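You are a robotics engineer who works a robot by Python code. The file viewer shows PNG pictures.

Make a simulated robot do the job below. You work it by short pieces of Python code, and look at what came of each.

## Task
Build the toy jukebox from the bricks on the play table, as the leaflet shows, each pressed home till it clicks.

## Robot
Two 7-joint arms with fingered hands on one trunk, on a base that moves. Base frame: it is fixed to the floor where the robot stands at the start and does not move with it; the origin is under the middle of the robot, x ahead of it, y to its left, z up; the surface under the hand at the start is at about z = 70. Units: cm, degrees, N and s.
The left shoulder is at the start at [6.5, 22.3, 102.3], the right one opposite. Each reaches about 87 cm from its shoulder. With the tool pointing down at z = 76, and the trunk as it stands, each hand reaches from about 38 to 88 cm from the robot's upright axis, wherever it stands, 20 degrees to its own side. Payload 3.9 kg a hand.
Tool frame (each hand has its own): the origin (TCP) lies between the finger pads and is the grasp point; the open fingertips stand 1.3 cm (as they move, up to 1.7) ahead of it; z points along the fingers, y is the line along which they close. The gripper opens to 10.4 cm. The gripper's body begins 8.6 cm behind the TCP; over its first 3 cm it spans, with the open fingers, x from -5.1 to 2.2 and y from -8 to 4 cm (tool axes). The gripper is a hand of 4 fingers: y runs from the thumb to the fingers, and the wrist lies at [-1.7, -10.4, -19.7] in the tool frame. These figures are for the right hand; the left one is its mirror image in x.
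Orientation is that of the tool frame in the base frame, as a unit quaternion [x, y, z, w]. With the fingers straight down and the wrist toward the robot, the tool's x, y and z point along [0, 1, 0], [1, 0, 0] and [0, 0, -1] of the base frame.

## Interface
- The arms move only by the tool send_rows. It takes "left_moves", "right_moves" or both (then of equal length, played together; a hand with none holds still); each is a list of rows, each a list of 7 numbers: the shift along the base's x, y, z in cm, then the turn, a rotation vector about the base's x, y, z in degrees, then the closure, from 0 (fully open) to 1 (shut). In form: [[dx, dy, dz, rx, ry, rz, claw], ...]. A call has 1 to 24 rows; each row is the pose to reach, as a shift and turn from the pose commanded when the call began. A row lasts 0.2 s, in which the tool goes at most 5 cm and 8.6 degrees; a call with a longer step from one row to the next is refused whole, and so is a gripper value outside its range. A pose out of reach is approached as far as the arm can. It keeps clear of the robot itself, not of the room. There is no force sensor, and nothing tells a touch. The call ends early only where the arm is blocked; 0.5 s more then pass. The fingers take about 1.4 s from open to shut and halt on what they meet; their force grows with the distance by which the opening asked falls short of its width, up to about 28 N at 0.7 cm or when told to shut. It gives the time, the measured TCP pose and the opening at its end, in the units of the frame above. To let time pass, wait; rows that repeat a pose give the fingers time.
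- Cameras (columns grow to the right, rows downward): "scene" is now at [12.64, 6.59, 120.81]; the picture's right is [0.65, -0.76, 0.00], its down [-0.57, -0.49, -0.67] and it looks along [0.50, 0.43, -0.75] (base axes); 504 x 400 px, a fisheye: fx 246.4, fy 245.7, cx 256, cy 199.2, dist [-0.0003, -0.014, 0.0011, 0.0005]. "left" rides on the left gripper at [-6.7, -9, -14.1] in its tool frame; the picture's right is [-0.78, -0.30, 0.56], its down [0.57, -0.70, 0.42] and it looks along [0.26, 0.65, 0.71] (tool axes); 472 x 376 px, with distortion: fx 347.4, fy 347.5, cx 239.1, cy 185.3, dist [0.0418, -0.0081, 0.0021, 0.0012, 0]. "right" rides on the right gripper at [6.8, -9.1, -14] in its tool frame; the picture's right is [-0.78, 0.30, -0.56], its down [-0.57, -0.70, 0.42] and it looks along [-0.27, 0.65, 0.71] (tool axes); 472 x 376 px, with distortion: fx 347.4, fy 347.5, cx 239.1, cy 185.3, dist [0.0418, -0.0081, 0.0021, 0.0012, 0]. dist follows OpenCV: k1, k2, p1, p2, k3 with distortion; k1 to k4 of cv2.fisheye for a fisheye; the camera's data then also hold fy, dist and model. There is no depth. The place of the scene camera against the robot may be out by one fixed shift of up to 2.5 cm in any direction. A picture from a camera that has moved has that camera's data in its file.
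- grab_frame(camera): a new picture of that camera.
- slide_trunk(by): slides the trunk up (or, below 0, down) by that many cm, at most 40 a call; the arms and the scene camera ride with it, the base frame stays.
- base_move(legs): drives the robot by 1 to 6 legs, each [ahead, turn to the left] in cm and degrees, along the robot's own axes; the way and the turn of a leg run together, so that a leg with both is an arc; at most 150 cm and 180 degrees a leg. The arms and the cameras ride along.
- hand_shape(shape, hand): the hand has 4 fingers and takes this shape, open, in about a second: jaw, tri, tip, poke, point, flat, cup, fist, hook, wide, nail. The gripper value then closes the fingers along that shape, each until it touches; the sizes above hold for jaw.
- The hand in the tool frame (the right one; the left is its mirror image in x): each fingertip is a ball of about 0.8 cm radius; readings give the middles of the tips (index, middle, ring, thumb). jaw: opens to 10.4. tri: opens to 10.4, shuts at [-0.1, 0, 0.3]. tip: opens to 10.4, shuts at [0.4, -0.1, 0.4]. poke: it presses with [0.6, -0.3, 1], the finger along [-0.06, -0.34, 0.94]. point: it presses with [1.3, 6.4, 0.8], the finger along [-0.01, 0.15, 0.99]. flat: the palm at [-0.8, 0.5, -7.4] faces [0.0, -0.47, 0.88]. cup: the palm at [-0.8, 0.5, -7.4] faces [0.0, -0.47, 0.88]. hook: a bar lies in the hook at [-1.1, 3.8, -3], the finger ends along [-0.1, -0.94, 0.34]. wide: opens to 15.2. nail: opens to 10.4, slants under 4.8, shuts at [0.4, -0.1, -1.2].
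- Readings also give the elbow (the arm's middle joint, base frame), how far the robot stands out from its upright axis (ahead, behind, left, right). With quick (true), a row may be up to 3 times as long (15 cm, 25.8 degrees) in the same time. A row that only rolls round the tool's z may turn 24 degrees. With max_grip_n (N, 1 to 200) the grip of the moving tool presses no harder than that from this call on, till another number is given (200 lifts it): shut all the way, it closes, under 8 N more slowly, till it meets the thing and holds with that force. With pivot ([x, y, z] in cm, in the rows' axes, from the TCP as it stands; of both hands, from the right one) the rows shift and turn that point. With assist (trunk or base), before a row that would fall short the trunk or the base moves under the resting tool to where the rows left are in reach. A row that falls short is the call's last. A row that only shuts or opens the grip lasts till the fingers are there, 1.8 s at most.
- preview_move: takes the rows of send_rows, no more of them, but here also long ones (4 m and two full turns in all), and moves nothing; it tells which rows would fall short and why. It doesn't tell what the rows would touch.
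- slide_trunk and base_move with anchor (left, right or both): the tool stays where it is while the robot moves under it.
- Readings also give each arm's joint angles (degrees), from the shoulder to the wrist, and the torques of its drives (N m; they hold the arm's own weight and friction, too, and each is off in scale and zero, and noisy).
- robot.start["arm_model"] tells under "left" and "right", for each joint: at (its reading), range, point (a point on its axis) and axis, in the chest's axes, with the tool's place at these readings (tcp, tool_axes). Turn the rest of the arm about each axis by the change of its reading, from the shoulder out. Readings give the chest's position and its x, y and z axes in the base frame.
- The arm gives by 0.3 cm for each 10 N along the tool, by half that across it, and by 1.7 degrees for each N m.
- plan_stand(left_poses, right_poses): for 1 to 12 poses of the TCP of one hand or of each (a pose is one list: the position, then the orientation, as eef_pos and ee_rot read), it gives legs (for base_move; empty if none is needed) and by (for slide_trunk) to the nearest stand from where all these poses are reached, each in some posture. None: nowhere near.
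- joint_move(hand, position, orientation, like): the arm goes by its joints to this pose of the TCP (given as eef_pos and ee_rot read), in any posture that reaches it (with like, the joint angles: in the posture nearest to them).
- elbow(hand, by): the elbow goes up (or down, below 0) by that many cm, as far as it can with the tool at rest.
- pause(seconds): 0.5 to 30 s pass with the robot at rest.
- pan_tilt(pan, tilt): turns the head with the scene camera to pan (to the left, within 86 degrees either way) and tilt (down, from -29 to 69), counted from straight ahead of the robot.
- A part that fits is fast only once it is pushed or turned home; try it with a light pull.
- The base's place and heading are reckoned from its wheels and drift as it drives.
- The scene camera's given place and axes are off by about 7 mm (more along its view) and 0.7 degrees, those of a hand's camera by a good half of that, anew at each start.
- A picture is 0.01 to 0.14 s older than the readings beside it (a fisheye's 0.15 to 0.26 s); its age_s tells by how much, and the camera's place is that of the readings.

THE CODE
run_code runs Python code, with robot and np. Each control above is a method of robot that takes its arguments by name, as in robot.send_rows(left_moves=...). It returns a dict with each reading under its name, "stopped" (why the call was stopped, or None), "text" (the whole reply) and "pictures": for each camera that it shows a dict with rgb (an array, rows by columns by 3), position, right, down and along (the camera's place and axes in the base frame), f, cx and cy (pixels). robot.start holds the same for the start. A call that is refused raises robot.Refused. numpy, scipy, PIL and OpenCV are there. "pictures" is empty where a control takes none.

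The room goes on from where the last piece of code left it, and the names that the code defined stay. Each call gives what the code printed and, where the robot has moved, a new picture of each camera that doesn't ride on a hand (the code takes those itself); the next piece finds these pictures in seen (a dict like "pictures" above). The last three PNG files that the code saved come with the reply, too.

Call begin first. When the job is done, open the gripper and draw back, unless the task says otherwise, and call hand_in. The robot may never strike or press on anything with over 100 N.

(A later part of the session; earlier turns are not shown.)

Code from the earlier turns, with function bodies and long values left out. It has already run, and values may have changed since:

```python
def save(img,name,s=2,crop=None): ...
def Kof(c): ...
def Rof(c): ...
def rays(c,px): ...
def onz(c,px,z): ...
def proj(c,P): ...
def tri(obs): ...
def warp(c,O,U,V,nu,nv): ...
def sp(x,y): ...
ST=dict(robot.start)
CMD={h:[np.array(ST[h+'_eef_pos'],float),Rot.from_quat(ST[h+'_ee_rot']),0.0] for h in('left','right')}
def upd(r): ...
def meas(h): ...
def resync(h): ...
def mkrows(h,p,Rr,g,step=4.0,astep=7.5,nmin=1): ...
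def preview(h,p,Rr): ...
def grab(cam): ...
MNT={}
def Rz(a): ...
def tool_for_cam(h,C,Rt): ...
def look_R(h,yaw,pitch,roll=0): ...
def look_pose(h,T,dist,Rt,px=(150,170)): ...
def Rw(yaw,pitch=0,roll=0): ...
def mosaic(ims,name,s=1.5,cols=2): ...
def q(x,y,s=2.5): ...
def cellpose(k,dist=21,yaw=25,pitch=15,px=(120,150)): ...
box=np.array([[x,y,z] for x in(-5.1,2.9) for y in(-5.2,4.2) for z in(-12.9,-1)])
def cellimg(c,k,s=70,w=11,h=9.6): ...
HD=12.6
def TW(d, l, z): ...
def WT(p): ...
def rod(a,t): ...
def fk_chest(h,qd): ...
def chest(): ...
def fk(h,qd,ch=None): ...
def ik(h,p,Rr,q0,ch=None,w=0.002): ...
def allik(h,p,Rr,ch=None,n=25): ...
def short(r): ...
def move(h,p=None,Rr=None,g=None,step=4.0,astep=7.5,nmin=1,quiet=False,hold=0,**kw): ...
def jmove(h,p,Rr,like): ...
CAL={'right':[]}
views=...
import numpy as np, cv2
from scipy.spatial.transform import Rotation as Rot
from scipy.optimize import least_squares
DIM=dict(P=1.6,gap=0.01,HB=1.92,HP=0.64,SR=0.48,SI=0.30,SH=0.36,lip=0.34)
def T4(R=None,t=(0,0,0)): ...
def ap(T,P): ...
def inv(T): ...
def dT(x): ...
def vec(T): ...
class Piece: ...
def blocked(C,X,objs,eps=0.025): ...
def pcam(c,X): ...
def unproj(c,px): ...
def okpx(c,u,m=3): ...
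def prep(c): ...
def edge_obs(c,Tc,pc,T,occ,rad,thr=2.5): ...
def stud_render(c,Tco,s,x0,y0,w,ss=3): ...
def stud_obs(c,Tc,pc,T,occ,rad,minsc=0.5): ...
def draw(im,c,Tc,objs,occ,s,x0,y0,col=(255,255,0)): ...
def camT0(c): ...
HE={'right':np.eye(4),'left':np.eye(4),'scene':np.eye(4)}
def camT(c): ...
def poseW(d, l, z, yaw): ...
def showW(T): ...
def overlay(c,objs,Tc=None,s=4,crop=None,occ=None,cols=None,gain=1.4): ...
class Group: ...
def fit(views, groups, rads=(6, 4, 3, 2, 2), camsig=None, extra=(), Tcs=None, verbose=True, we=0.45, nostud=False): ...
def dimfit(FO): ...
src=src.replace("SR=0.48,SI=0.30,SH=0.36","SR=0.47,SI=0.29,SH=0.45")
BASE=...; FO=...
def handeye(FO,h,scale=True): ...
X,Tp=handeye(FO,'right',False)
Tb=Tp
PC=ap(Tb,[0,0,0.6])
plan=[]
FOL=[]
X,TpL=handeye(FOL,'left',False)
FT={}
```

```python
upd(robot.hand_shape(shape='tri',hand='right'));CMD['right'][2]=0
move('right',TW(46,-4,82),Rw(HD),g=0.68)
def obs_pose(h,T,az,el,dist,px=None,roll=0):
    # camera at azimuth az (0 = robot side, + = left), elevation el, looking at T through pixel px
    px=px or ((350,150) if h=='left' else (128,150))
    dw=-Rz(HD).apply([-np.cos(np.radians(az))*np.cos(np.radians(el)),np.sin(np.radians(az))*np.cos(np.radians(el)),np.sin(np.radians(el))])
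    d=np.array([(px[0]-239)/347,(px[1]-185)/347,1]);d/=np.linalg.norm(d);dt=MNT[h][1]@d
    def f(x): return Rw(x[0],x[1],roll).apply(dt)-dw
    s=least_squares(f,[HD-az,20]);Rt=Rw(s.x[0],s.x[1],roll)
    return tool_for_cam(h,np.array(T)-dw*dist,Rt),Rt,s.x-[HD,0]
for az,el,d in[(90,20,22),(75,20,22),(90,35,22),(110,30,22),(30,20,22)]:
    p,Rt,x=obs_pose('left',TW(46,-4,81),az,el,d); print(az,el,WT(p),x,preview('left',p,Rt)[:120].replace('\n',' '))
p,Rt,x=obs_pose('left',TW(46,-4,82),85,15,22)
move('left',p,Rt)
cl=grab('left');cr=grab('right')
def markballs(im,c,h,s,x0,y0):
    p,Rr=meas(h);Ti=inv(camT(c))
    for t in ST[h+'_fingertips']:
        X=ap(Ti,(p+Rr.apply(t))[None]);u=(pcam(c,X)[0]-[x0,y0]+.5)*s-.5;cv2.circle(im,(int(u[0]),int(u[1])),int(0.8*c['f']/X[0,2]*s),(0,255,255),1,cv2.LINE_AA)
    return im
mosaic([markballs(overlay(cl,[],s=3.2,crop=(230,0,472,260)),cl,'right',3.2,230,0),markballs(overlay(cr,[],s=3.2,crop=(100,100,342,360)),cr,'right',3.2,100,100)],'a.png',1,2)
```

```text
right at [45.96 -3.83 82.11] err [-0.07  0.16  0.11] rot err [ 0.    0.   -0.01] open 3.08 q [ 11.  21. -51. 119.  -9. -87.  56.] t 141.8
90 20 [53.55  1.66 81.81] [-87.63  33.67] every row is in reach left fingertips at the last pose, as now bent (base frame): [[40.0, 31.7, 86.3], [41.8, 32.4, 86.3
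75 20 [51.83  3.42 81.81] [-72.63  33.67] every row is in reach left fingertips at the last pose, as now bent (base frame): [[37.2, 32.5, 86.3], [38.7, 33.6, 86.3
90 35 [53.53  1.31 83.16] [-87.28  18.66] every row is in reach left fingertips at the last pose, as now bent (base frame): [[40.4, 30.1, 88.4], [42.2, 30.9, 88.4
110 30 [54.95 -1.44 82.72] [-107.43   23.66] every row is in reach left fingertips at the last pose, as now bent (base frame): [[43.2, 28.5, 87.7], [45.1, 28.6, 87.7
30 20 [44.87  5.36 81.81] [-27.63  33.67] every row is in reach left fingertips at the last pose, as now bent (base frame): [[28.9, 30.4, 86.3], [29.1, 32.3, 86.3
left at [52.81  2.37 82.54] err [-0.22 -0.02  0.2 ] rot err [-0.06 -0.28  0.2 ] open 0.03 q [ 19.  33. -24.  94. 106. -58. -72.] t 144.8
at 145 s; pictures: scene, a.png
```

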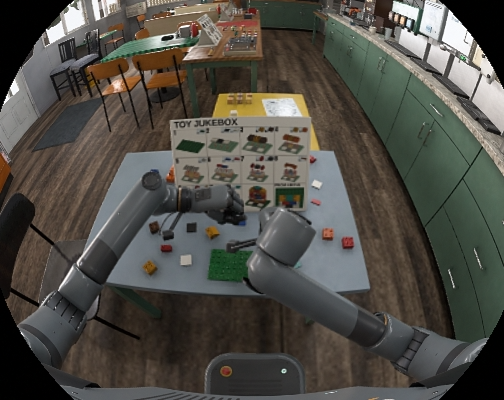

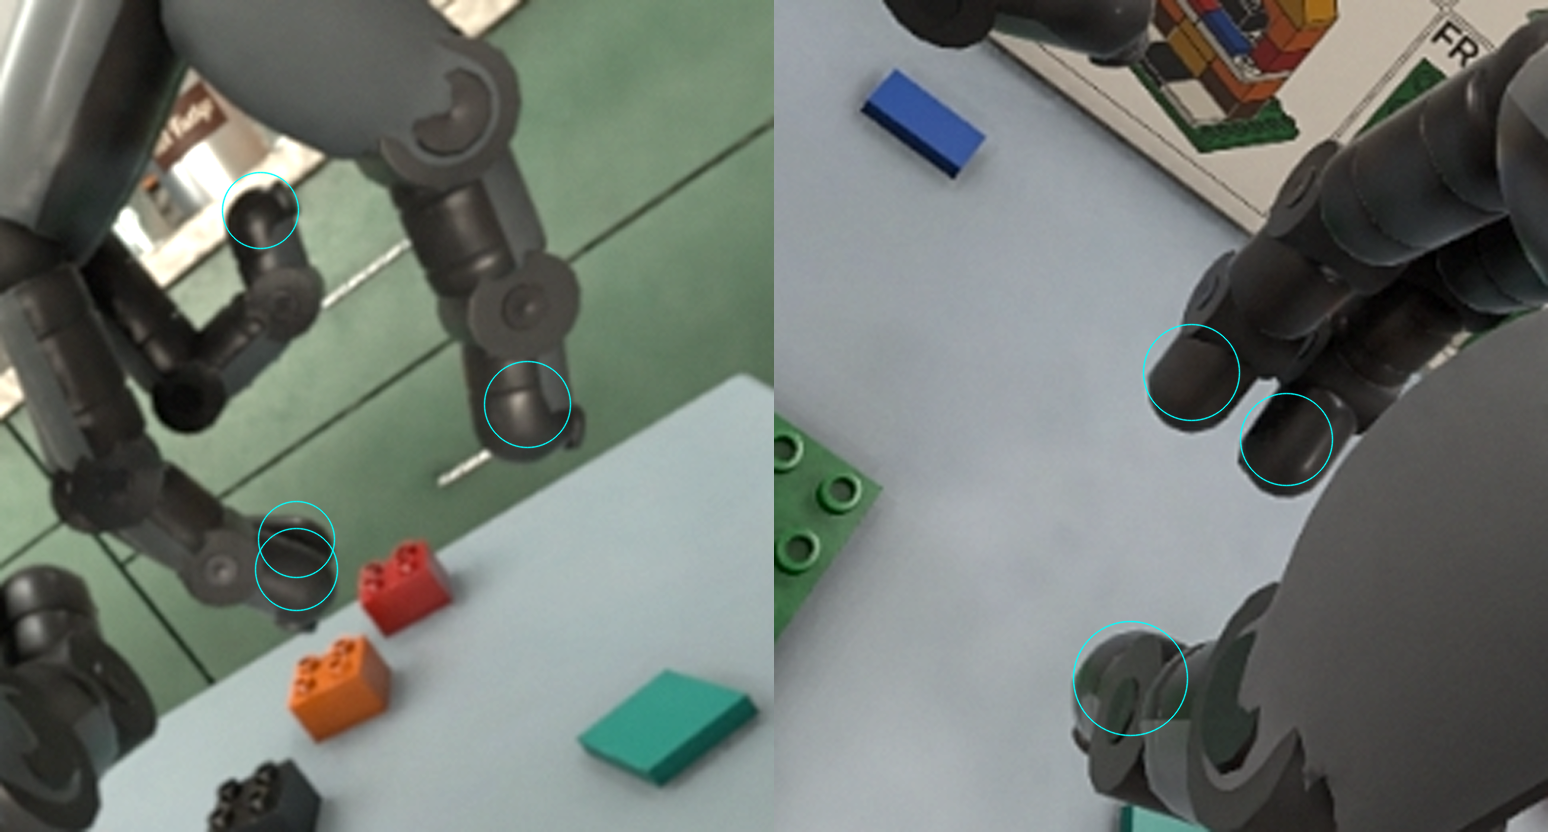

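```python
ZT=69.87
PT=dict(t22=Piece(2,2,'tile'),t12=Piece(2,1,'tile'),b22=Piece(2,2,'brick'),b12=Piece(2,1,'brick'),p33=Piece(3,3,'plate'),arch=Piece(6,2,'arch'),slope=Piece(2,2,'slope'))
def search(c,pc,d,l,yaws,z=None,rng=2.2,Tc=None):
    z=ZT if z is None else z
    Tc=camT(c) if Tc is None else Tc
    I=cv2.GaussianBlur(c['rgb'].astype(np.float32),(0,0),1.0);gx=cv2.Sobel(I,-1,1,0)/8;gy=cv2.Sobel(I,-1,0,1)/8
    G=[]
    for a in np.arange(12)*np.pi/12:
        ga=np.linalg.norm(gx*np.cos(a)+gy*np.sin(a),axis=2);gb=np.linalg.norm(-gx*np.sin(a)+gy*np.cos(a),axis=2)
        m=np.sqrt(np.clip(ga-gb,0,15))
        if c.get('mask') is not None: m[c['mask']]=0.8
        G.append(cv2.GaussianBlur(m,(0,0),0.8))
    G=np.array(G);H,W=I.shape[:2];best=[];Ti=inv(Tc);C=Tc[:3,3]
    g=np.arange(-rng,rng+.01,0.1);dd,ll=[a.ravel() for a in np.meshgrid(g,g)];sh=Rz(HD).apply(np.c_[dd,ll,0*dd])
    for yaw in yaws:
        T=poseW(d,l,z,yaw);E=pc.E[::3];X=ap(T,E[:,:3]);v=C-X;R=T[:3,:3]
        vis=np.maximum((E[:,6:9]@R.T*v).sum(1),(E[:,9:12]@R.T*v).sum(1))>0;vis&=~blocked(C,X,[(pc,T)]);X=X[vis];E=E[vis]
        t=pcam(c,ap(Ti,X+0.02*E[:,3:6]@R.T))-pcam(c,ap(Ti,X));k=np.round(np.arctan2(t[:,0],-t[:,1])/np.pi*12).astype(int)%12
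        u=np.round(pcam(c,ap(Ti,(X[None]+sh[:,None]).reshape(-1,3)))).astype(int).reshape(len(sh),-1,2)
        s=G[k[None],np.clip(u[...,1],0,H-1),np.clip(u[...,0],0,W-1)].mean(1);i=s.argmax();best.append((s[i],d+dd[i],l+ll[i],yaw))
    return max(best)
def locate(c,pc,d,l,yaws,rng=2.2,verbose=True):
    s,d,l,y=search(c,pc,d,l,yaws,rng=rng)
    g=Group([(pc,np.eye(4))],poseW(d,l,ZT,y),[1,1,0,0,0,10]);r=fit([c],[g],rads=(4,3,2,2),verbose=verbose)
    if verbose: print('  located',showW(g.T)[:4],'score %.2f'%s)
    return g.T
def cropat(c,X,w=60,Tc=None):
    u=pcam(c,ap(inv(camT(c) if Tc is None else Tc),np.array(X)[None]))[0];H,W=c['rgb'].shape[:2]
    x0=int(np.clip(u[0]-w,0,W-2*w));y0=int(np.clip(u[1]-w,0,H-2*w));return (x0,y0,x0+2*w,y0+2*w)
def gof(w): return float(np.clip(1-w/10.4,0,1))
def lookpose(h,d,l,yaw,dz=6.5):
    Rt=Rw(HD+yaw);sx=1 if h=='right' else -1
    return TW(d,l,ZT+1)-Rt.apply([4*sx,3,dz]),Rt
move('left',TW(50,22,88),Rw(HD-40));move('left',TW(46,42,92),Rw(HD-10))
p,Rt=lookpose('right',45.5,19,0);print(preview('right',p,Rt)[:150])
move('right',p+[0,0,3],Rt,g=gof(5.5));move('right',p,Rt)
c=grab('right');Tw=locate(c,PT['t22'],45.5,19,range(-45,45,3))
save(overlay(c,[(PT['t22'],Tw)],s=2.5),'a.png',1)
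```

```text
left at [49.8  22.13 88.29] err [-0.23  0.08  0.29] rot err [ 0.06 -0.1   0.17] open 0.03 q [  6.  65. -19. 128.  59. -59.   6.] t 146.9
left at [45.93 42.29 92.26] err [-0.13  0.27  0.26] rot err [-0.08 -0.24  0.15] open 0.03 q [-27.  68.  20. 127.  64. -58.  12.] t 148.6
every row is in reach
right fingertips at the last pose, as now bent (base frame): [[30.3, 40.5, 77.0], [30.8, 38.6, 77.0], [28.2, 36.0, 82.8], [25.7,
right at [42.39 15.06 80.48] err [-0.12  0.03  0.11] rot err [ 0.07  0.09 -0.01] open 5.32 q [ 26.  -1. -69.  94. -12. -93.  75.] t 150.1
right at [42.41 15.14 77.4 ] err [-0.11  0.12  0.03] rot err [ 0.07  0.09 -0.01] open 5.32 q [ 25.  -0. -71.  90. -13. -89.  77.] t 150.9
  view 0 grp 0: 116 edge pts inl 0.84 med 0.41 | 0 studs med 0.00
  located [45.83 19.03 69.87  7.61] score 3.29
at 151 s; pictures: scene, a.png
```

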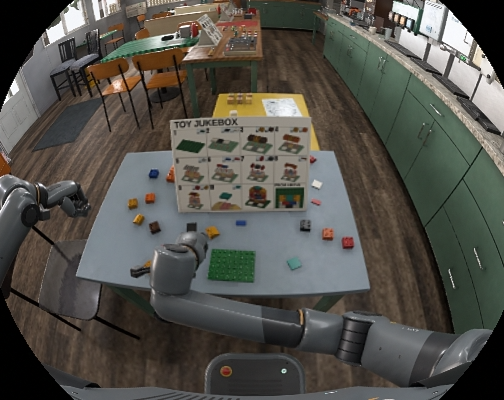

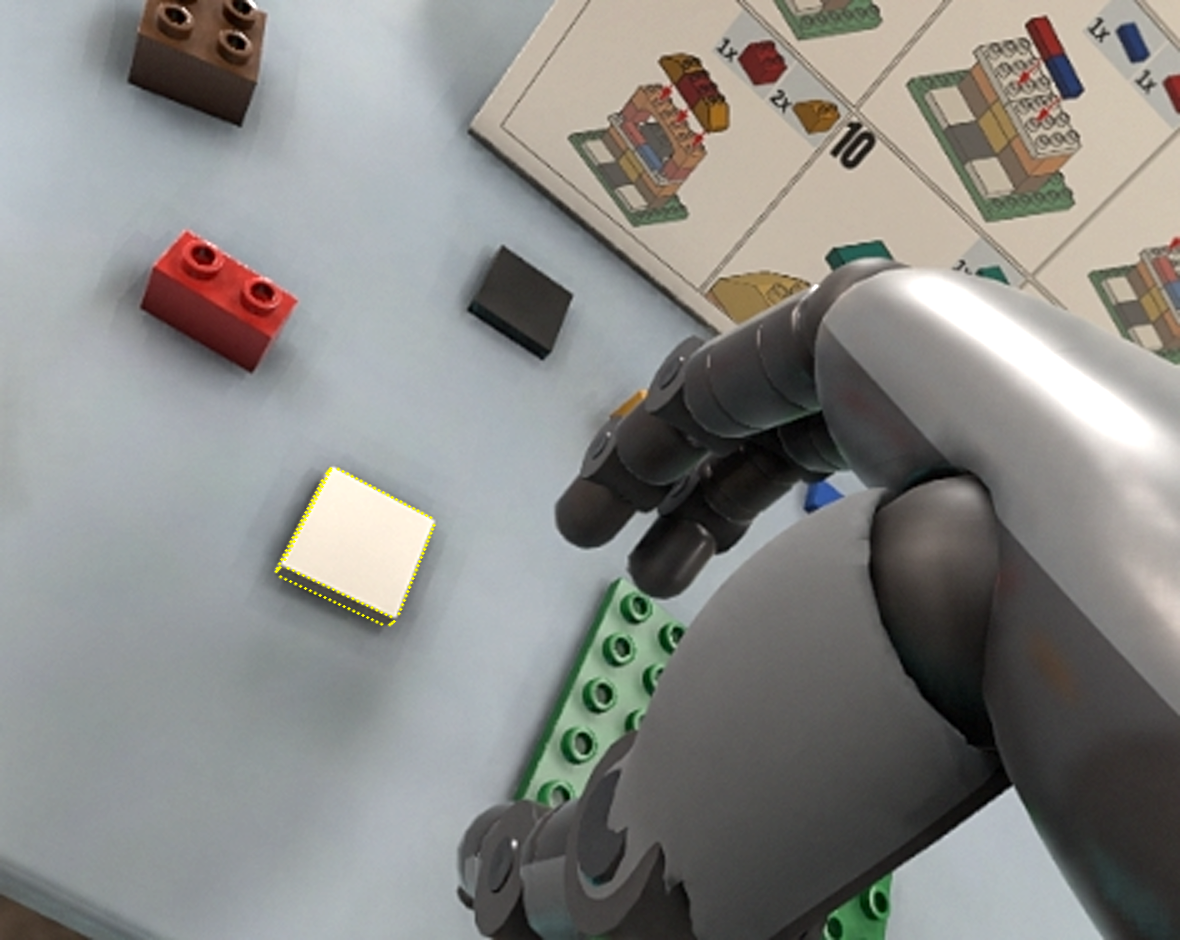

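```python
def lowest(h,p,Rt):
    b=box*[1 if h=='right' else -1,1,1]; B=p+Rt.apply(b); return B[:,2].min()
w=showW(Tw);Rt=Rw(HD+w[3])
move('right',TW(w[0],w[1],ZT+5),Rt,g=gof(4.6))
p,Ro,x=obs_pose('left',TW(w[0],w[1],ZT+1),80,25,27,px=(350,200));print(WT(p),lowest('left',p,Ro),preview('left',p,Ro)[:100])
move('left',p+[0,0,6],Ro);move('left',p,Ro)
ims=[]
for z in(2.0,1.6,1.4,1.25):
    move('right',TW(w[0],w[1],ZT+z),Rt,step=1.0,hold=1);print(ST['right_fingertips'],ST['right_joint torques'])
    cl=grab('left');ims.append(markballs(overlay(cl,[(PT['t22'],Tw)],s=5,crop=(cr:=cropat(cl,ap(Tw,[0,0,1]),70))),cl,'right',5,cr[0],cr[1]))
mosaic(ims,'a.png',1,2)
```

```text
right at [45.67 19.02 74.96] err [-0.15 -0.05  0.09] rot err [-0.19  0.13 -0.01] open 4.2 q [ 37.  -2. -75.  78.  -2. -78.  79.] t 151.7
[50.46 28.69 75.95] 73.77409374443054 every row is in reach
left fingertips at the last pose, as now bent (base frame): [[30.8, 57.3, 80.3
left at [50.21 28.62 82.15] err [-0.23 -0.12  0.2 ] rot err [-0.03  0.2   0.01] open 0.03 q [ 11.  45.   1.  79. 116. -88. -86.] t 154.5
left at [50.25 28.69 76.07] err [-0.21 -0.04  0.12] rot err [-0.16  0.06  0.05] open 0.03 q [ 14.  41.  -3.  67. 113. -88. -95.] t 155.5
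right at [45.82 19.01 71.82] err [-0.   -0.02 -0.05] rot err [ 0.07  0.09 -0.01] open 4.52 q [ 41.  -1. -81.  73.   2. -74.  86.] t 156.6
[[0.95, 3.02, 0.43], [-1.1, 3.03, 0.35], [-3.01, -0.64, -5.39], [-0.02, -3.22, 0.31]] [11.87, -6.2, 5.05, 5.1, -1.26, 0.08, 0.0]
right at [45.82 19.13 71.47] err [-0.03  0.09  0.  ] rot err [ 0.07  0.09 -0.01] open 4.52 q [ 41.  -2. -82.  73.   2. -73.  86.] t 157.3
[[0.95, 3.02, 0.43], [-1.1, 3.03, 0.35], [-3.01, -0.64, -5.39], [-0.02, -3.22, 0.31]] [12.11, -6.05, 4.94, 5.58, -1.34, 0.07, 0.13]
right at [45.81 19.07 71.38] err [-0.02  0.03  0.11] rot err [ 0.07  0.09 -0.01] open 4.53 q [ 41.  -2. -82.  72.   2. -73.  86.] t 157.8
[[0.95, 3.02, 0.43], [-1.1, 3.03, 0.35], [-3.01, -0.64, -5.39], [-0.02, -3.22, 0.31]] [11.84, -6.05, 4.7, 4.34, -1.07, 0.2, 0.08]
right at [45.82 19.1  71.37] err [-0.02  0.07  0.25] rot err [ 0.07  0.09 -0.01] open 4.57 q [ 41.  -2. -82.  72.   2. -73.  86.] t 158.5
[[0.95, 3.02, 0.43], [-1.1, 3.03, 0.35], [-3.01, -0.64, -5.39], [-0.02, -3.22, 0.31]] [10.75, -5.38, 3.87, 3.69, -0.53, 0.1, -0.06]
at 158 s; pictures: scene, a.png
```

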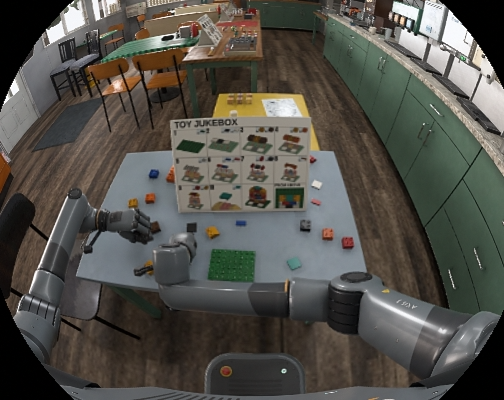

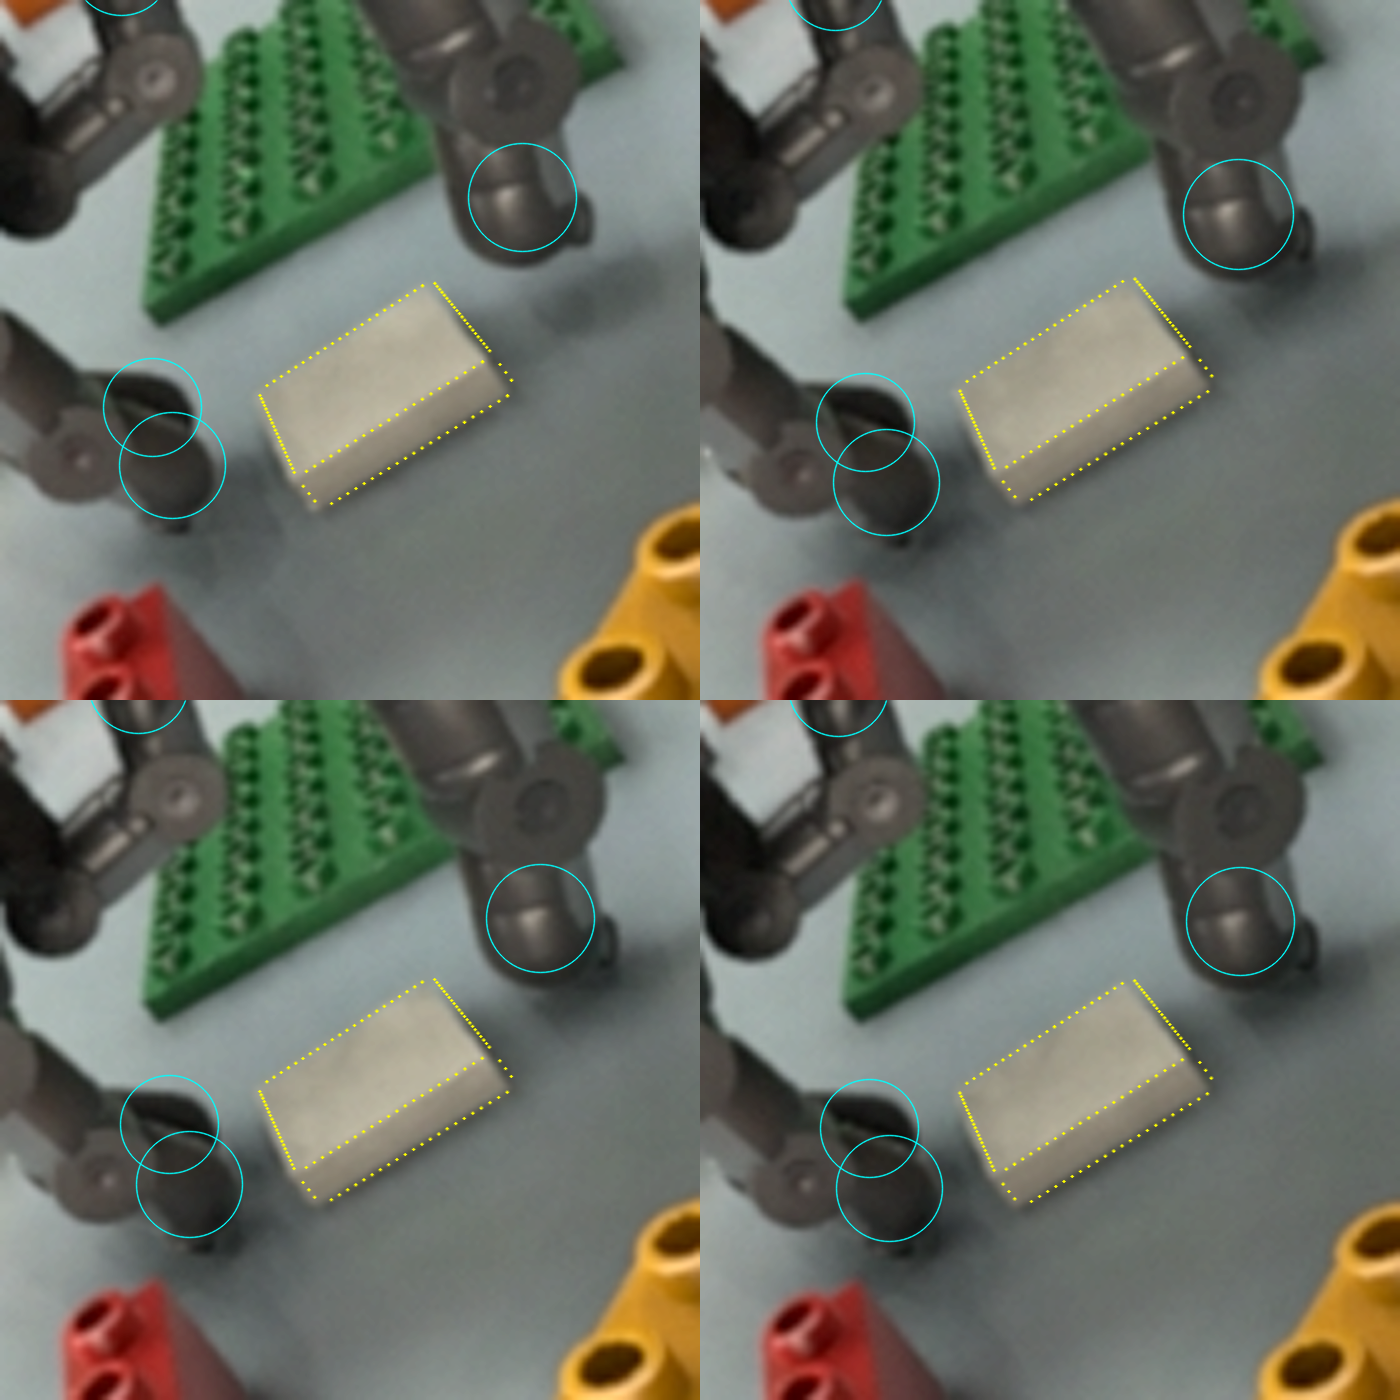

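```python
def jac(h):
    qd=np.array(ST[h+'_joint angles']);p0,R0_,_=fk(h,qd);J=[]
    for i in range(7):
        q2=qd.copy();q2[i]+=0.1;p1,R1,_=fk(h,q2);J.append(np.r_[(p1-p0)/100,Rot.from_matrix(R1@R0_.T).as_rotvec()]/np.radians(0.1))
    return np.array(J)
def force(h,tau0):
    J=jac(h)[:,:3];w=1/np.array([.3,.3,.3,.3,.08,.08,.08]);d=np.array(ST[h+'_joint torques'])-tau0
    return Rz(-HD).apply(np.linalg.lstsq(J*w[:,None],d*w,rcond=None)[0])
print(force('right',np.array([12.0,-6.1,5.0,5.3,-1.3,.07,.05])))
def Rg(yaw,pitch=0): return Rw(HD+yaw,pitch)
move('right',TW(w[0],w[1],ZT+1.55),Rg(w[3],1.5),step=1.0,hold=1)
move('right',g=1,hold=2,max_grip_n=8);print(ST['right_fingertips'])
def pair(T,objs,s=5,w=70,balls=None):
    out=[];cs=[]
    for h in('left','right'):
        c=grab(h);cr=cropat(c,T[:3,3],w);im=overlay(c,objs,s=s,crop=cr)
        out.append(markballs(im,c,balls,s,cr[0],cr[1]) if balls else im);cs.append(c)
    return out,cs
i1,_=pair(Tw,[(PT['t22'],Tw)])
move('right',CMD['right'][0]+[0,0,1.0],step=0.5,hold=1);print(ST['right_fingertips'])
i2,_=pair(Tw,[(PT['t22'],T4(None,[0,0,1])@Tw)])
mosaic(i1+i2,'a.png',1,2)
```

```text
[ 0.38  0.79 -5.35]
right at [45.78 19.2  71.47] err [-0.08  0.15  0.05] rot err [-0.2   0.07 -0.01] open 4.57 q [ 40.  -2. -82.  73.   0. -73.  87.] t 159.2
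right at [45.79 19.21 71.54] err [-0.07  0.17  0.12] rot err [-0.04  0.09 -0.01] open 2.4 q [ 40.  -2. -82.  73.   0. -73.  87.] t 160.9
[[0.77, 1.71, 0.33], [-1.1, 1.66, 0.41], [-2.92, -0.7, -5.73], [-0.07, -1.8, 0.15]]
right at [45.82 19.02 72.45] err [-0.   -0.01  0.03] rot err [-0.17 -0.09 -0.01] open 1.99 q [ 41.  -1. -82.  74.   0. -74.  86.] t 161.7
[[0.8, 1.51, 0.3], [-1.05, 1.83, 0.4], [-3.04, -0.55, -6.37], [0.01, -1.6, 0.13]]
at 162 s; pictures: scene, a.png
```

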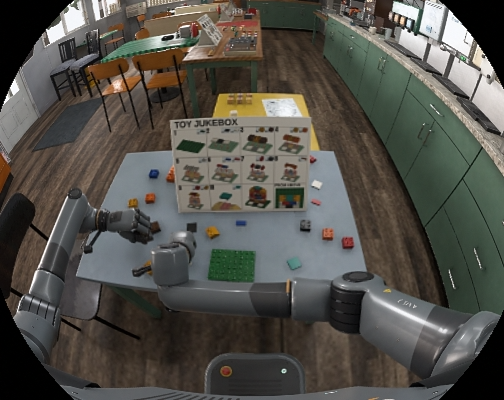

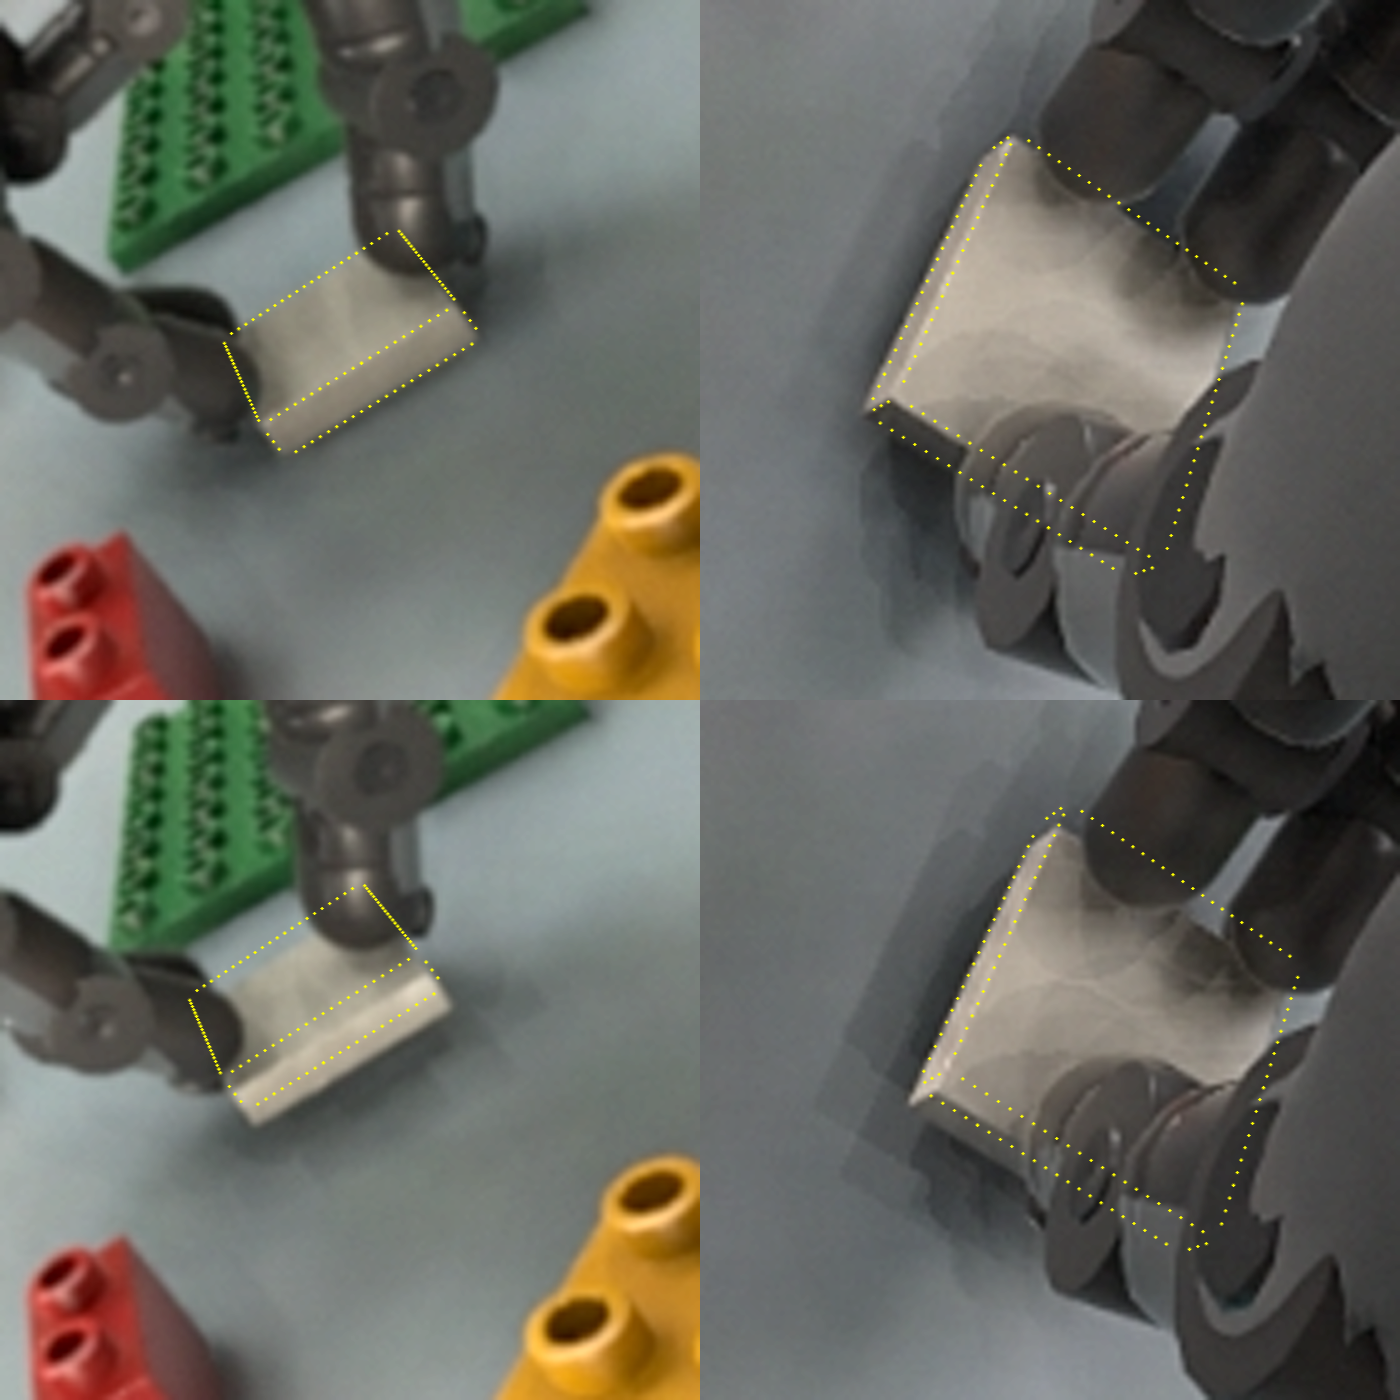

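```python
for i in range(3):
    upd(robot.pause(seconds=1.0));print(ST['right_opening'],ST['right_fingertips'])
i2,cs=pair(Tw,[],s=7,w=55)
mosaic(i2,'a.png',1,2)
```

```text
1.99 [[0.8, 1.51, 0.3], [-1.05, 1.83, 0.4], [-3.05, -0.36, -6.47], [0.01, -1.6, 0.13]]
1.99 [[0.8, 1.51, 0.3], [-1.05, 1.83, 0.4], [-3.05, -0.36, -6.47], [0.01, -1.6, 0.13]]
1.99 [[0.8, 1.51, 0.3], [-1.05, 1.83, 0.4], [-3.05, -0.36, -6.47], [0.01, -1.6, 0.13]]
at 165 s; pictures: scene, a.png
```

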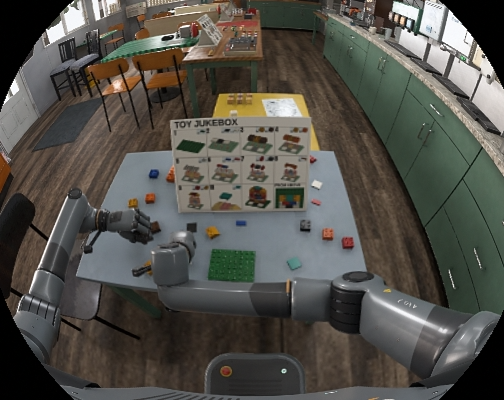

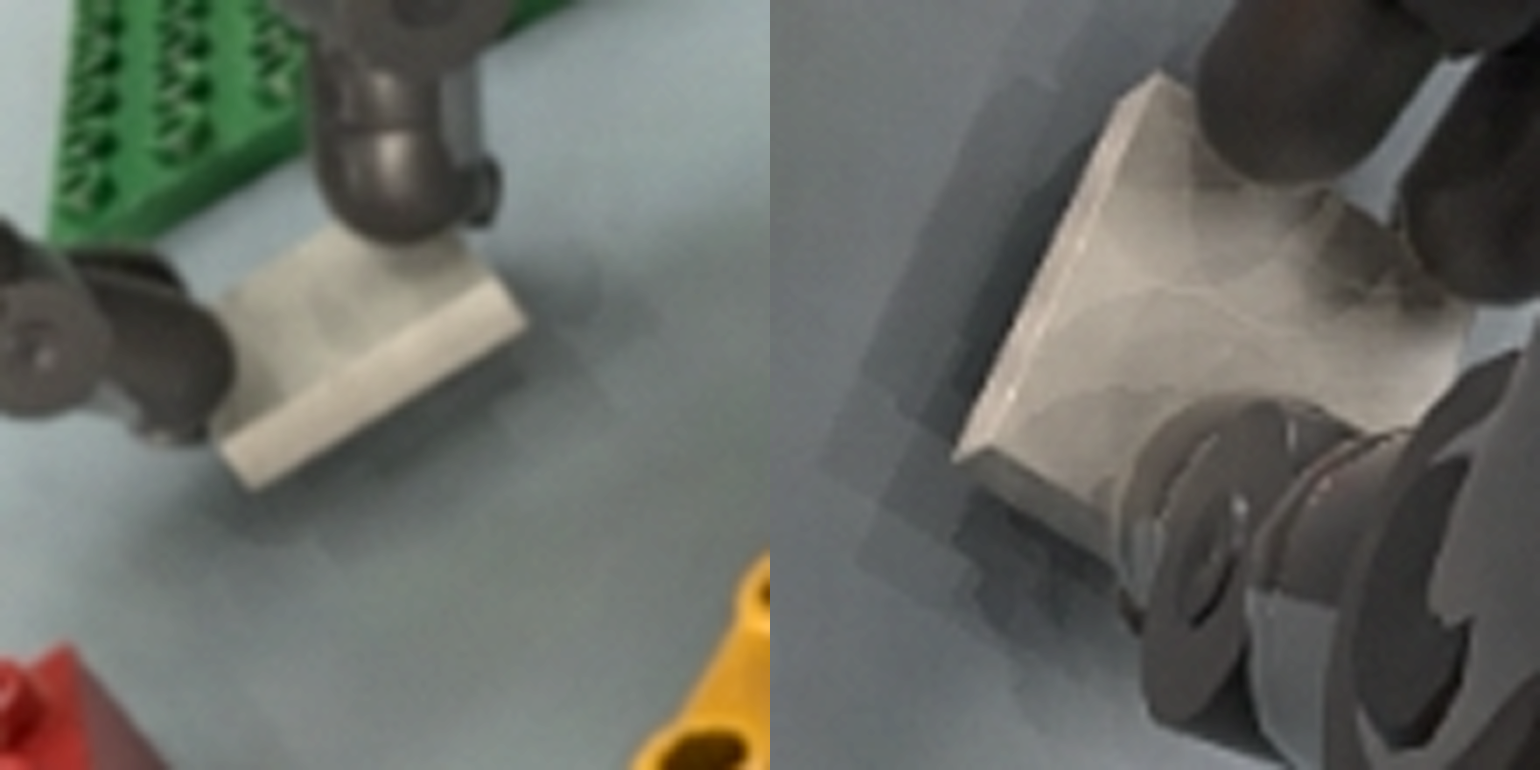

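```python
def hand_caps(h):
    sx=1 if h=='right' else -1;ft=np.array(ST[h+'_fingertips']);sh=ST[h+'_shape'];C=[]
    if sh=='fist':
        return [(np.array([sx*2.1,1.5,-1.9]),np.array([sx*2.0,-2.5,-5.5]),1.3,1.7),(np.array([sx*2.0,-2.5,-5.5]),np.array([0,-2.5,-10]),1.7,3.2),(np.array([sx*1.0,3.2,-4]),np.array([sx*1.0,3.5,-8]),1.4,1.4),(np.array([-sx*2,2,-4]),np.array([-sx*1,0,-10]),2.5,3.5)]
    for k in range(3):
        t=ft[k]
        if t[2]<-3.5: continue
        a=t+[0,1.35,-0.8];b=t+[0,2.6,-3.2];m=np.array([t[0],3.9,-7.3])
        C+=[(t,a,0.85,0.95),(a,b,0.95,1.1),(b,m,1.1,1.2)]
    t=ft[3];a=t+[0,-0.8,-1.6];b=np.array([0,t[1]*0.55-2.6,-5.0]);m=np.array([0,-2.0,-9.5])
    C+=[(t+[0,0,0.1],a,0.95,1.15),(a,b,1.15,1.3),(b,m,1.55,2.6)]
    return C
def addmask(c,hands=('left','right'),Tc=None):
    H,W=c['rgb'].shape[:2];m=np.zeros((H,W),np.uint8);Ti=inv(camT(c) if Tc is None else Tc)
    for h in hands:
        p,Rr=meas(h)
        for a,b,ra,rb in hand_caps(h):
            s=np.linspace(0,1,12);X=ap(Ti,p+Rr.apply(a+(b-a)*s[:,None]));u=pcam(c,X)
            for x,uu,r in zip(X,u,ra+(rb-ra)*s):
                if x[2]>3 and np.hypot(x[0],x[1])/x[2]<1.4: cv2.circle(m,(int(round(uu[0])),int(round(uu[1]))),int(r*c['f']/x[2]+1),1,-1)
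    c['mask']=m>0;return c
def snap(h): return addmask(grab(h))
def withmask(im,c,s,cr):
    m=cv2.resize(c['mask'][cr[1]:cr[3],cr[0]:cr[2]].astype(np.uint8),None,fx=s,fy=s,interpolation=cv2.INTER_NEAREST)
    cn,_=cv2.findContours(m,cv2.RETR_LIST,cv2.CHAIN_APPROX_SIMPLE);cv2.drawContours(im,cn,-1,(0,160,255),1);return im
def toolT(h): p,Rr=meas(h);return T4(Rr,p)
def cmdT(h): return T4(CMD[h][1],CMD[h][0])
for c in cs: addmask(c)
g=Group([(PT['t22'],np.eye(4))],T4(None,[0,0,0.7])@Tw,[.5,.5,.5,8,8,8]);r=fit(cs,[g],rads=(6,4,3,2,2),camsig=[[.05,.05,.05,.1,.1,.1],[0]*6])
print(showW(g.T),r['sd'][:6]);Hd=inv(toolT('right'))@g.T;print(Hd[:3,3])
mosaic([withmask(overlay(c,g.objs(),Tc=T,s=5,crop=(cr:=cropat(c,g.T[:3,3],75))),c,5,cr) for c,T in zip(cs,r['Tc'])],'a.png',1,2)
```

```text
view 0 grp 0: 75 edge pts inl 0.99 med 0.08 | 0 studs med 0.00
  view 1 grp 0: 72 edge pts inl 0.94 med 0.11 | 0 studs med 0.00
[45.85 18.89 70.45  7.76  0.84 -0.19] [0.02 0.04 0.06 0.65 0.5  0.43]
[-0.13 -0.06  1.99]
at 165 s; pictures: a.png
```

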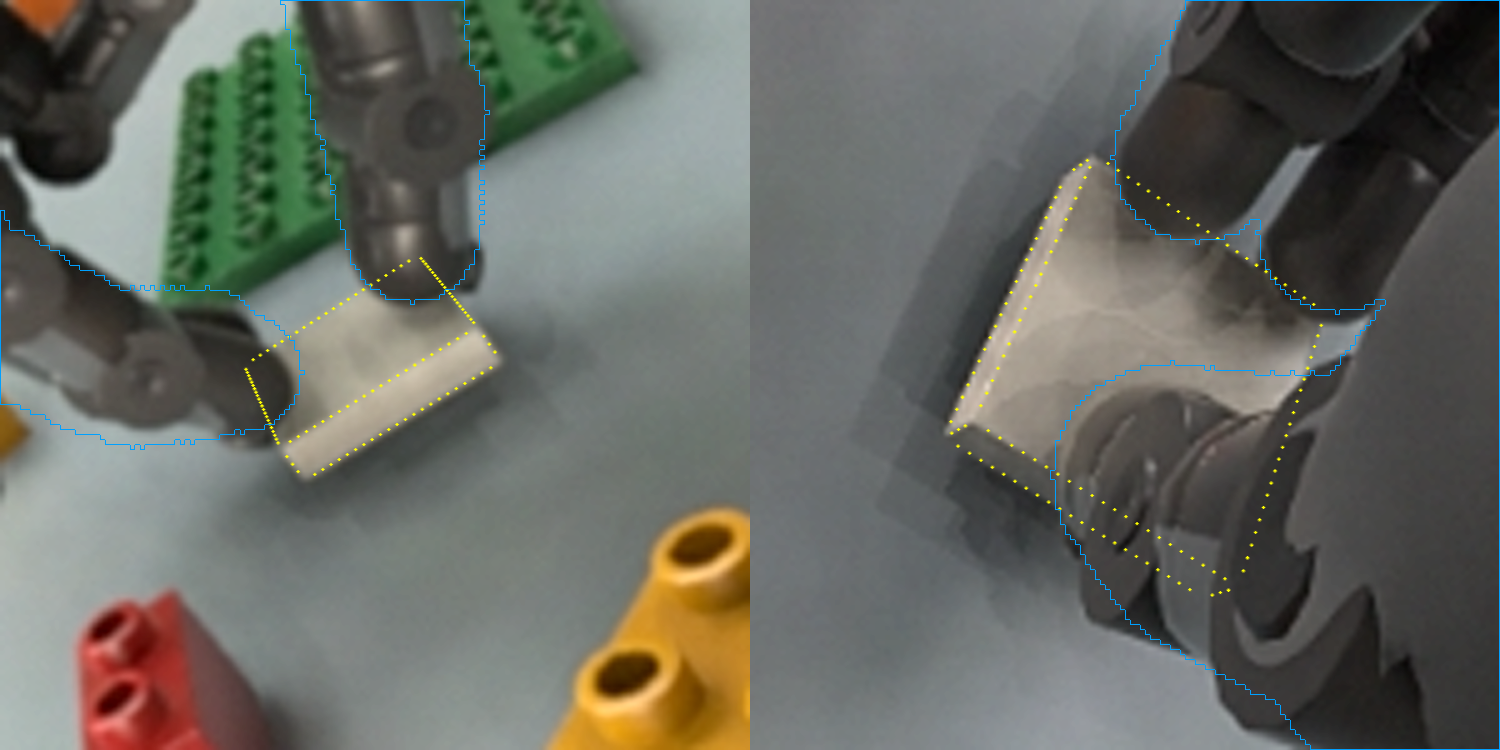

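```python
HP,HB,SH=DIM['HP'],DIM['HB'],DIM['SH']
def rel(col,row,z,yaw=0): return T4(Rz(yaw),[(col-3.5)*1.6,(row-2.5)*1.6,z])
STRUCT=[(BASE,np.eye(4))]
G=dict(Tb=poseW(*showW(Tb)[:2],ZT,showW(Tb)[3]),h='right',pc=PT['t22'],Hd=Hd,tgt=rel(1.5,0.5,HP))
def other(h): return 'left' if h=='right' else 'right'
def moveT(h,T,**kw): return move(h,T[:3,3],Rot.from_matrix(T[:3,:3]),**kw)
def goal(dz,off=(0,0,0,0,0,0)): return G['Tb']@G['tgt']@T4(None,[0,0,dz])@dT(np.array(off,float))
def errvec(Tp): return vec(inv(G['Tb']@G['tgt'])@Tp)
def measure(rads=(5,3,2,2),hs=(.15,.15,.15,2,2,2),verbose=False,held=True,Tp=None,cams=('right','left')):
    h=G['h'];cs=[snap(k) for k in cams]
    gs=Group(STRUCT,G['Tb'],[.5,.5,0,0,0,2])
    gp=Group([(G['pc'],np.eye(4))],toolT(h)@G['Hd'] if Tp is None else Tp,hs)
    r=fit(cs,[gs,gp],rads=rads,camsig=[.08,.08,.08,.2,.2,.2],verbose=verbose)
    G['Tb']=gs.T;G['Tp']=gp.T;G['cs']=cs;G['r']=r
    if held:
        j=cams.index(h);G['Hd']=inv(toolT(h))@camT(cs[j])@inv(r['Tc'][j])@gp.T
    e=errvec(gp.T);print('err',e,'sd',r['sd'][6:12],'| inl',[(i[2],round(i[3],2),i[5]) for i in r['info']],'| plate',showW(gs.T)[[0,1,3]]);return e
def view(name='a.png',s=5,w=75,draw_=True,prev=(),gain=1.4):
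    ims=list(prev);objs=[(pc,G['Tb']@T) for pc,T in STRUCT]+[(G['pc'],G['Tp'])]
    for c,T in zip(G['cs'],G['r']['Tc']):
        ims.append(overlay(c,objs if draw_ else [],Tc=T,s=s,crop=cropat(c,G['Tp'][:3,3],w,T),cols=[(0,255,255)]*len(STRUCT)+[(255,255,0)],gain=gain))
    if name: mosaic(ims,name,1,2)
    return ims
def correct(dz,off=(0,0,0,0,0,0),rot=True,**kw):
    h=G['h'];D=goal(dz,off)@inv(G['Tp'])
    if not rot: D=T4(None,goal(dz,off)[:3,3]-G['Tp'][:3,3])
    return moveT(h,D@cmdT(h),step=kw.pop('step',0.6),hold=kw.pop('hold',2),quiet=True,**kw)
def observe(o,T,az=80,el=25,dist=27,px=None):
    p,Ro,x=obs_pose(o,T,az if o=='left' else -az,el,dist,px=px or ((350,200) if o=='left' else (128,200)))
    t=preview(o,p,Ro)
    if not t.startswith('every'): print(t[:200]);return False
    assert lowest(o,p,Ro)>ZT+3.0,lowest(o,p,Ro)
    return move(o,p,Ro,hold=1,quiet=True)
move('right',CMD['right'][0]+[0,0,1.3],step=0.4);
moveT('right',goal(1.3)@inv(G['Hd']),step=0.8,astep=2);print(ST['right_opening'])
observe('left',goal(0.6)[:3,3])
e=measure(verbose=True);view()
```

```text
right at [45.85 19.01 73.7 ] err [ 0.03 -0.02 -0.02] rot err [-0.1   0.   -0.01] open 1.99 q [ 41.  -0. -80.  77.   1. -76.  85.] t 165.9
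right at [41.56  9.29 73.77] err [-0.01  0.1  -0.03] rot err [ 0.04 -0.2   0.27] open 1.99 q [ 31.  14. -81.  98.  -6. -88.  92.] t 169.1
1.99
  view 0 grp 0: 160 edge pts inl 0.89 med 0.19 | 6 studs med 0.40
  view 0 grp 1: 68 edge pts inl 0.94 med 0.07 | 0 studs med 0.00
  view 1 grp 0: 269 edge pts inl 0.65 med 0.44 | 16 studs med 0.99
  view 1 grp 1: 78 edge pts inl 0.85 med 0.16 | 0 studs med 0.00
err [-0.14 -0.09  1.46  0.17 -0.43 -0.14] sd [0.06 0.07 0.02 0.67 0.46 0.46] | inl [(160, 0.89, 6), (68, 0.94, 0), (269, 0.65, 16), (78, 0.85, 0)] | plate [44.63  5.76 -2.95]
at 170 s; pictures: scene, a.png
```

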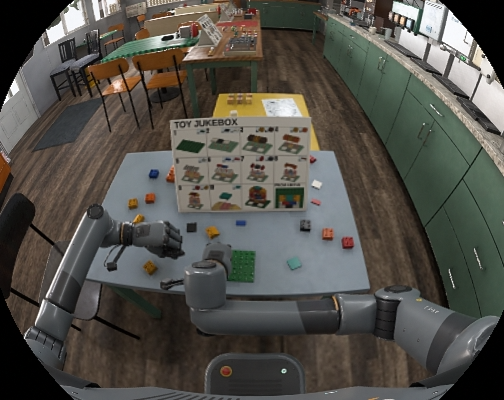

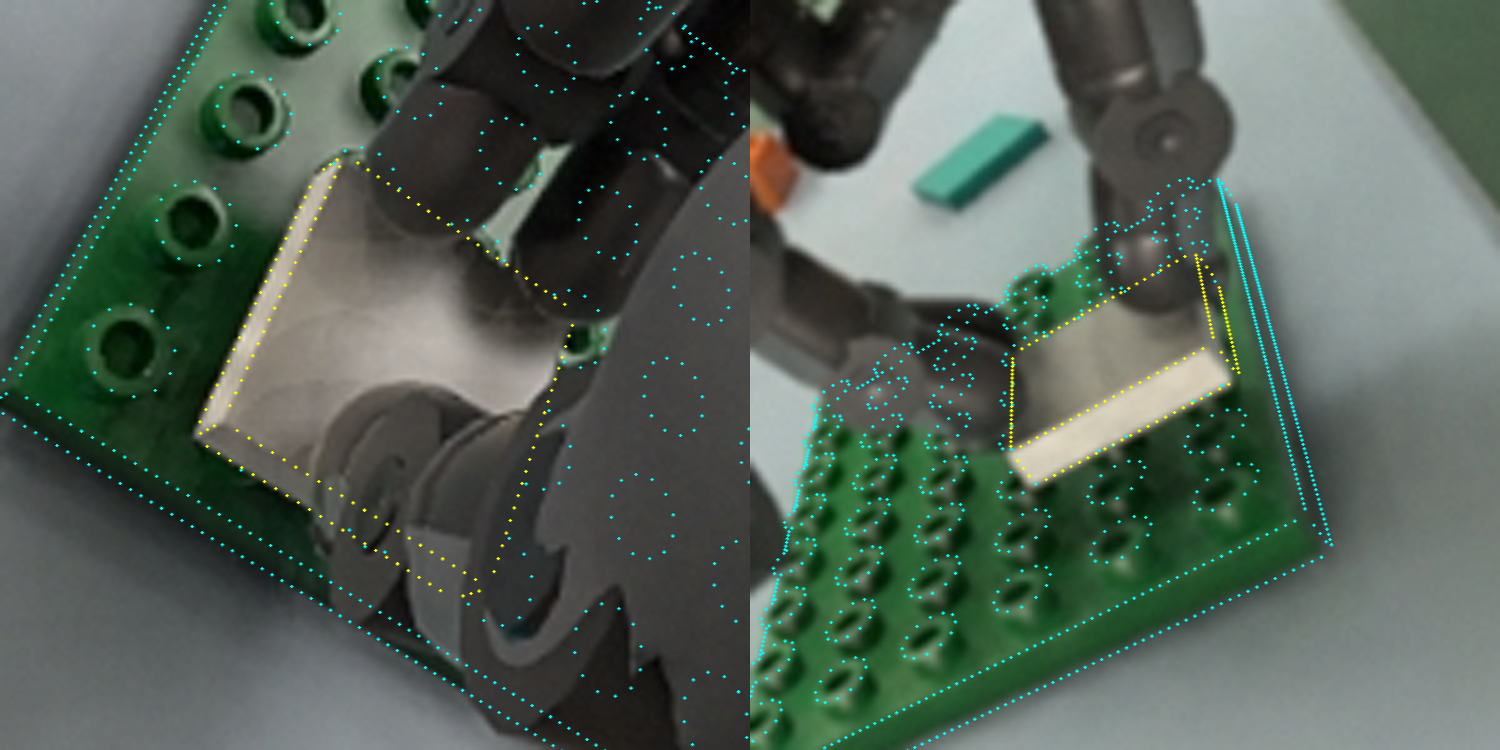

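```python
def dbg(j,s=7,w=90,cen=None):
    c=G['cs'][j];T=G['r']['Tc'][j];cr=cropat(c,G['Tp'][:3,3] if cen is None else cen,w,T);im=overlay(c,[],s=s,crop=cr,gain=1.8)
    for o in G['r']['obs']:
        if o[0]!=j: continue
        M=inv(T)@(G['Tb'] if o[1]==0 else G['Tp'])
        for X,Uo,rr in((o[2],o[3],1),(o[6],o[7],3)):
            for a,b in zip(pcam(c,ap(M,X)),Uo):
                a=((a-cr[:2]+.5)*s-.5);b=((b-cr[:2]+.5)*s-.5)
                cv2.circle(im,tuple(int(x) for x in a),rr,(255,255,0),-1);cv2.circle(im,tuple(int(x) for x in b),rr,(255,0,0),-1)
    return im
d1=dbg(1,4,95)
observe('left',goal(0.6)[:3,3],az=80,el=38,dist=25)
G['Tb']=poseW(44.53,5.73,ZT,-3.35)
e=measure(verbose=True);mosaic([d1,dbg(0,4,95),dbg(1,4,95)],'a.png',1,2)
```

```text
view 0 grp 0: 157 edge pts inl 0.89 med 0.21 | 6 studs med 0.39
  view 0 grp 1: 66 edge pts inl 0.94 med 0.09 | 0 studs med 0.00
  view 1 grp 0: 196 edge pts inl 0.86 med 0.27 | 17 studs med 0.13
  view 1 grp 1: 82 edge pts inl 0.94 med 0.13 | 0 studs med 0.00
err [-0.13 -0.11  1.52  0.26 -0.26  0.21] sd [0.06 0.06 0.02 0.72 0.47 0.46] | inl [(157, 0.89, 6), (66, 0.94, 0), (196, 0.86, 17), (82, 0.94, 0)] | plate [44.66  5.69 -3.38]
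at 171 s; pictures: scene, a.png
```

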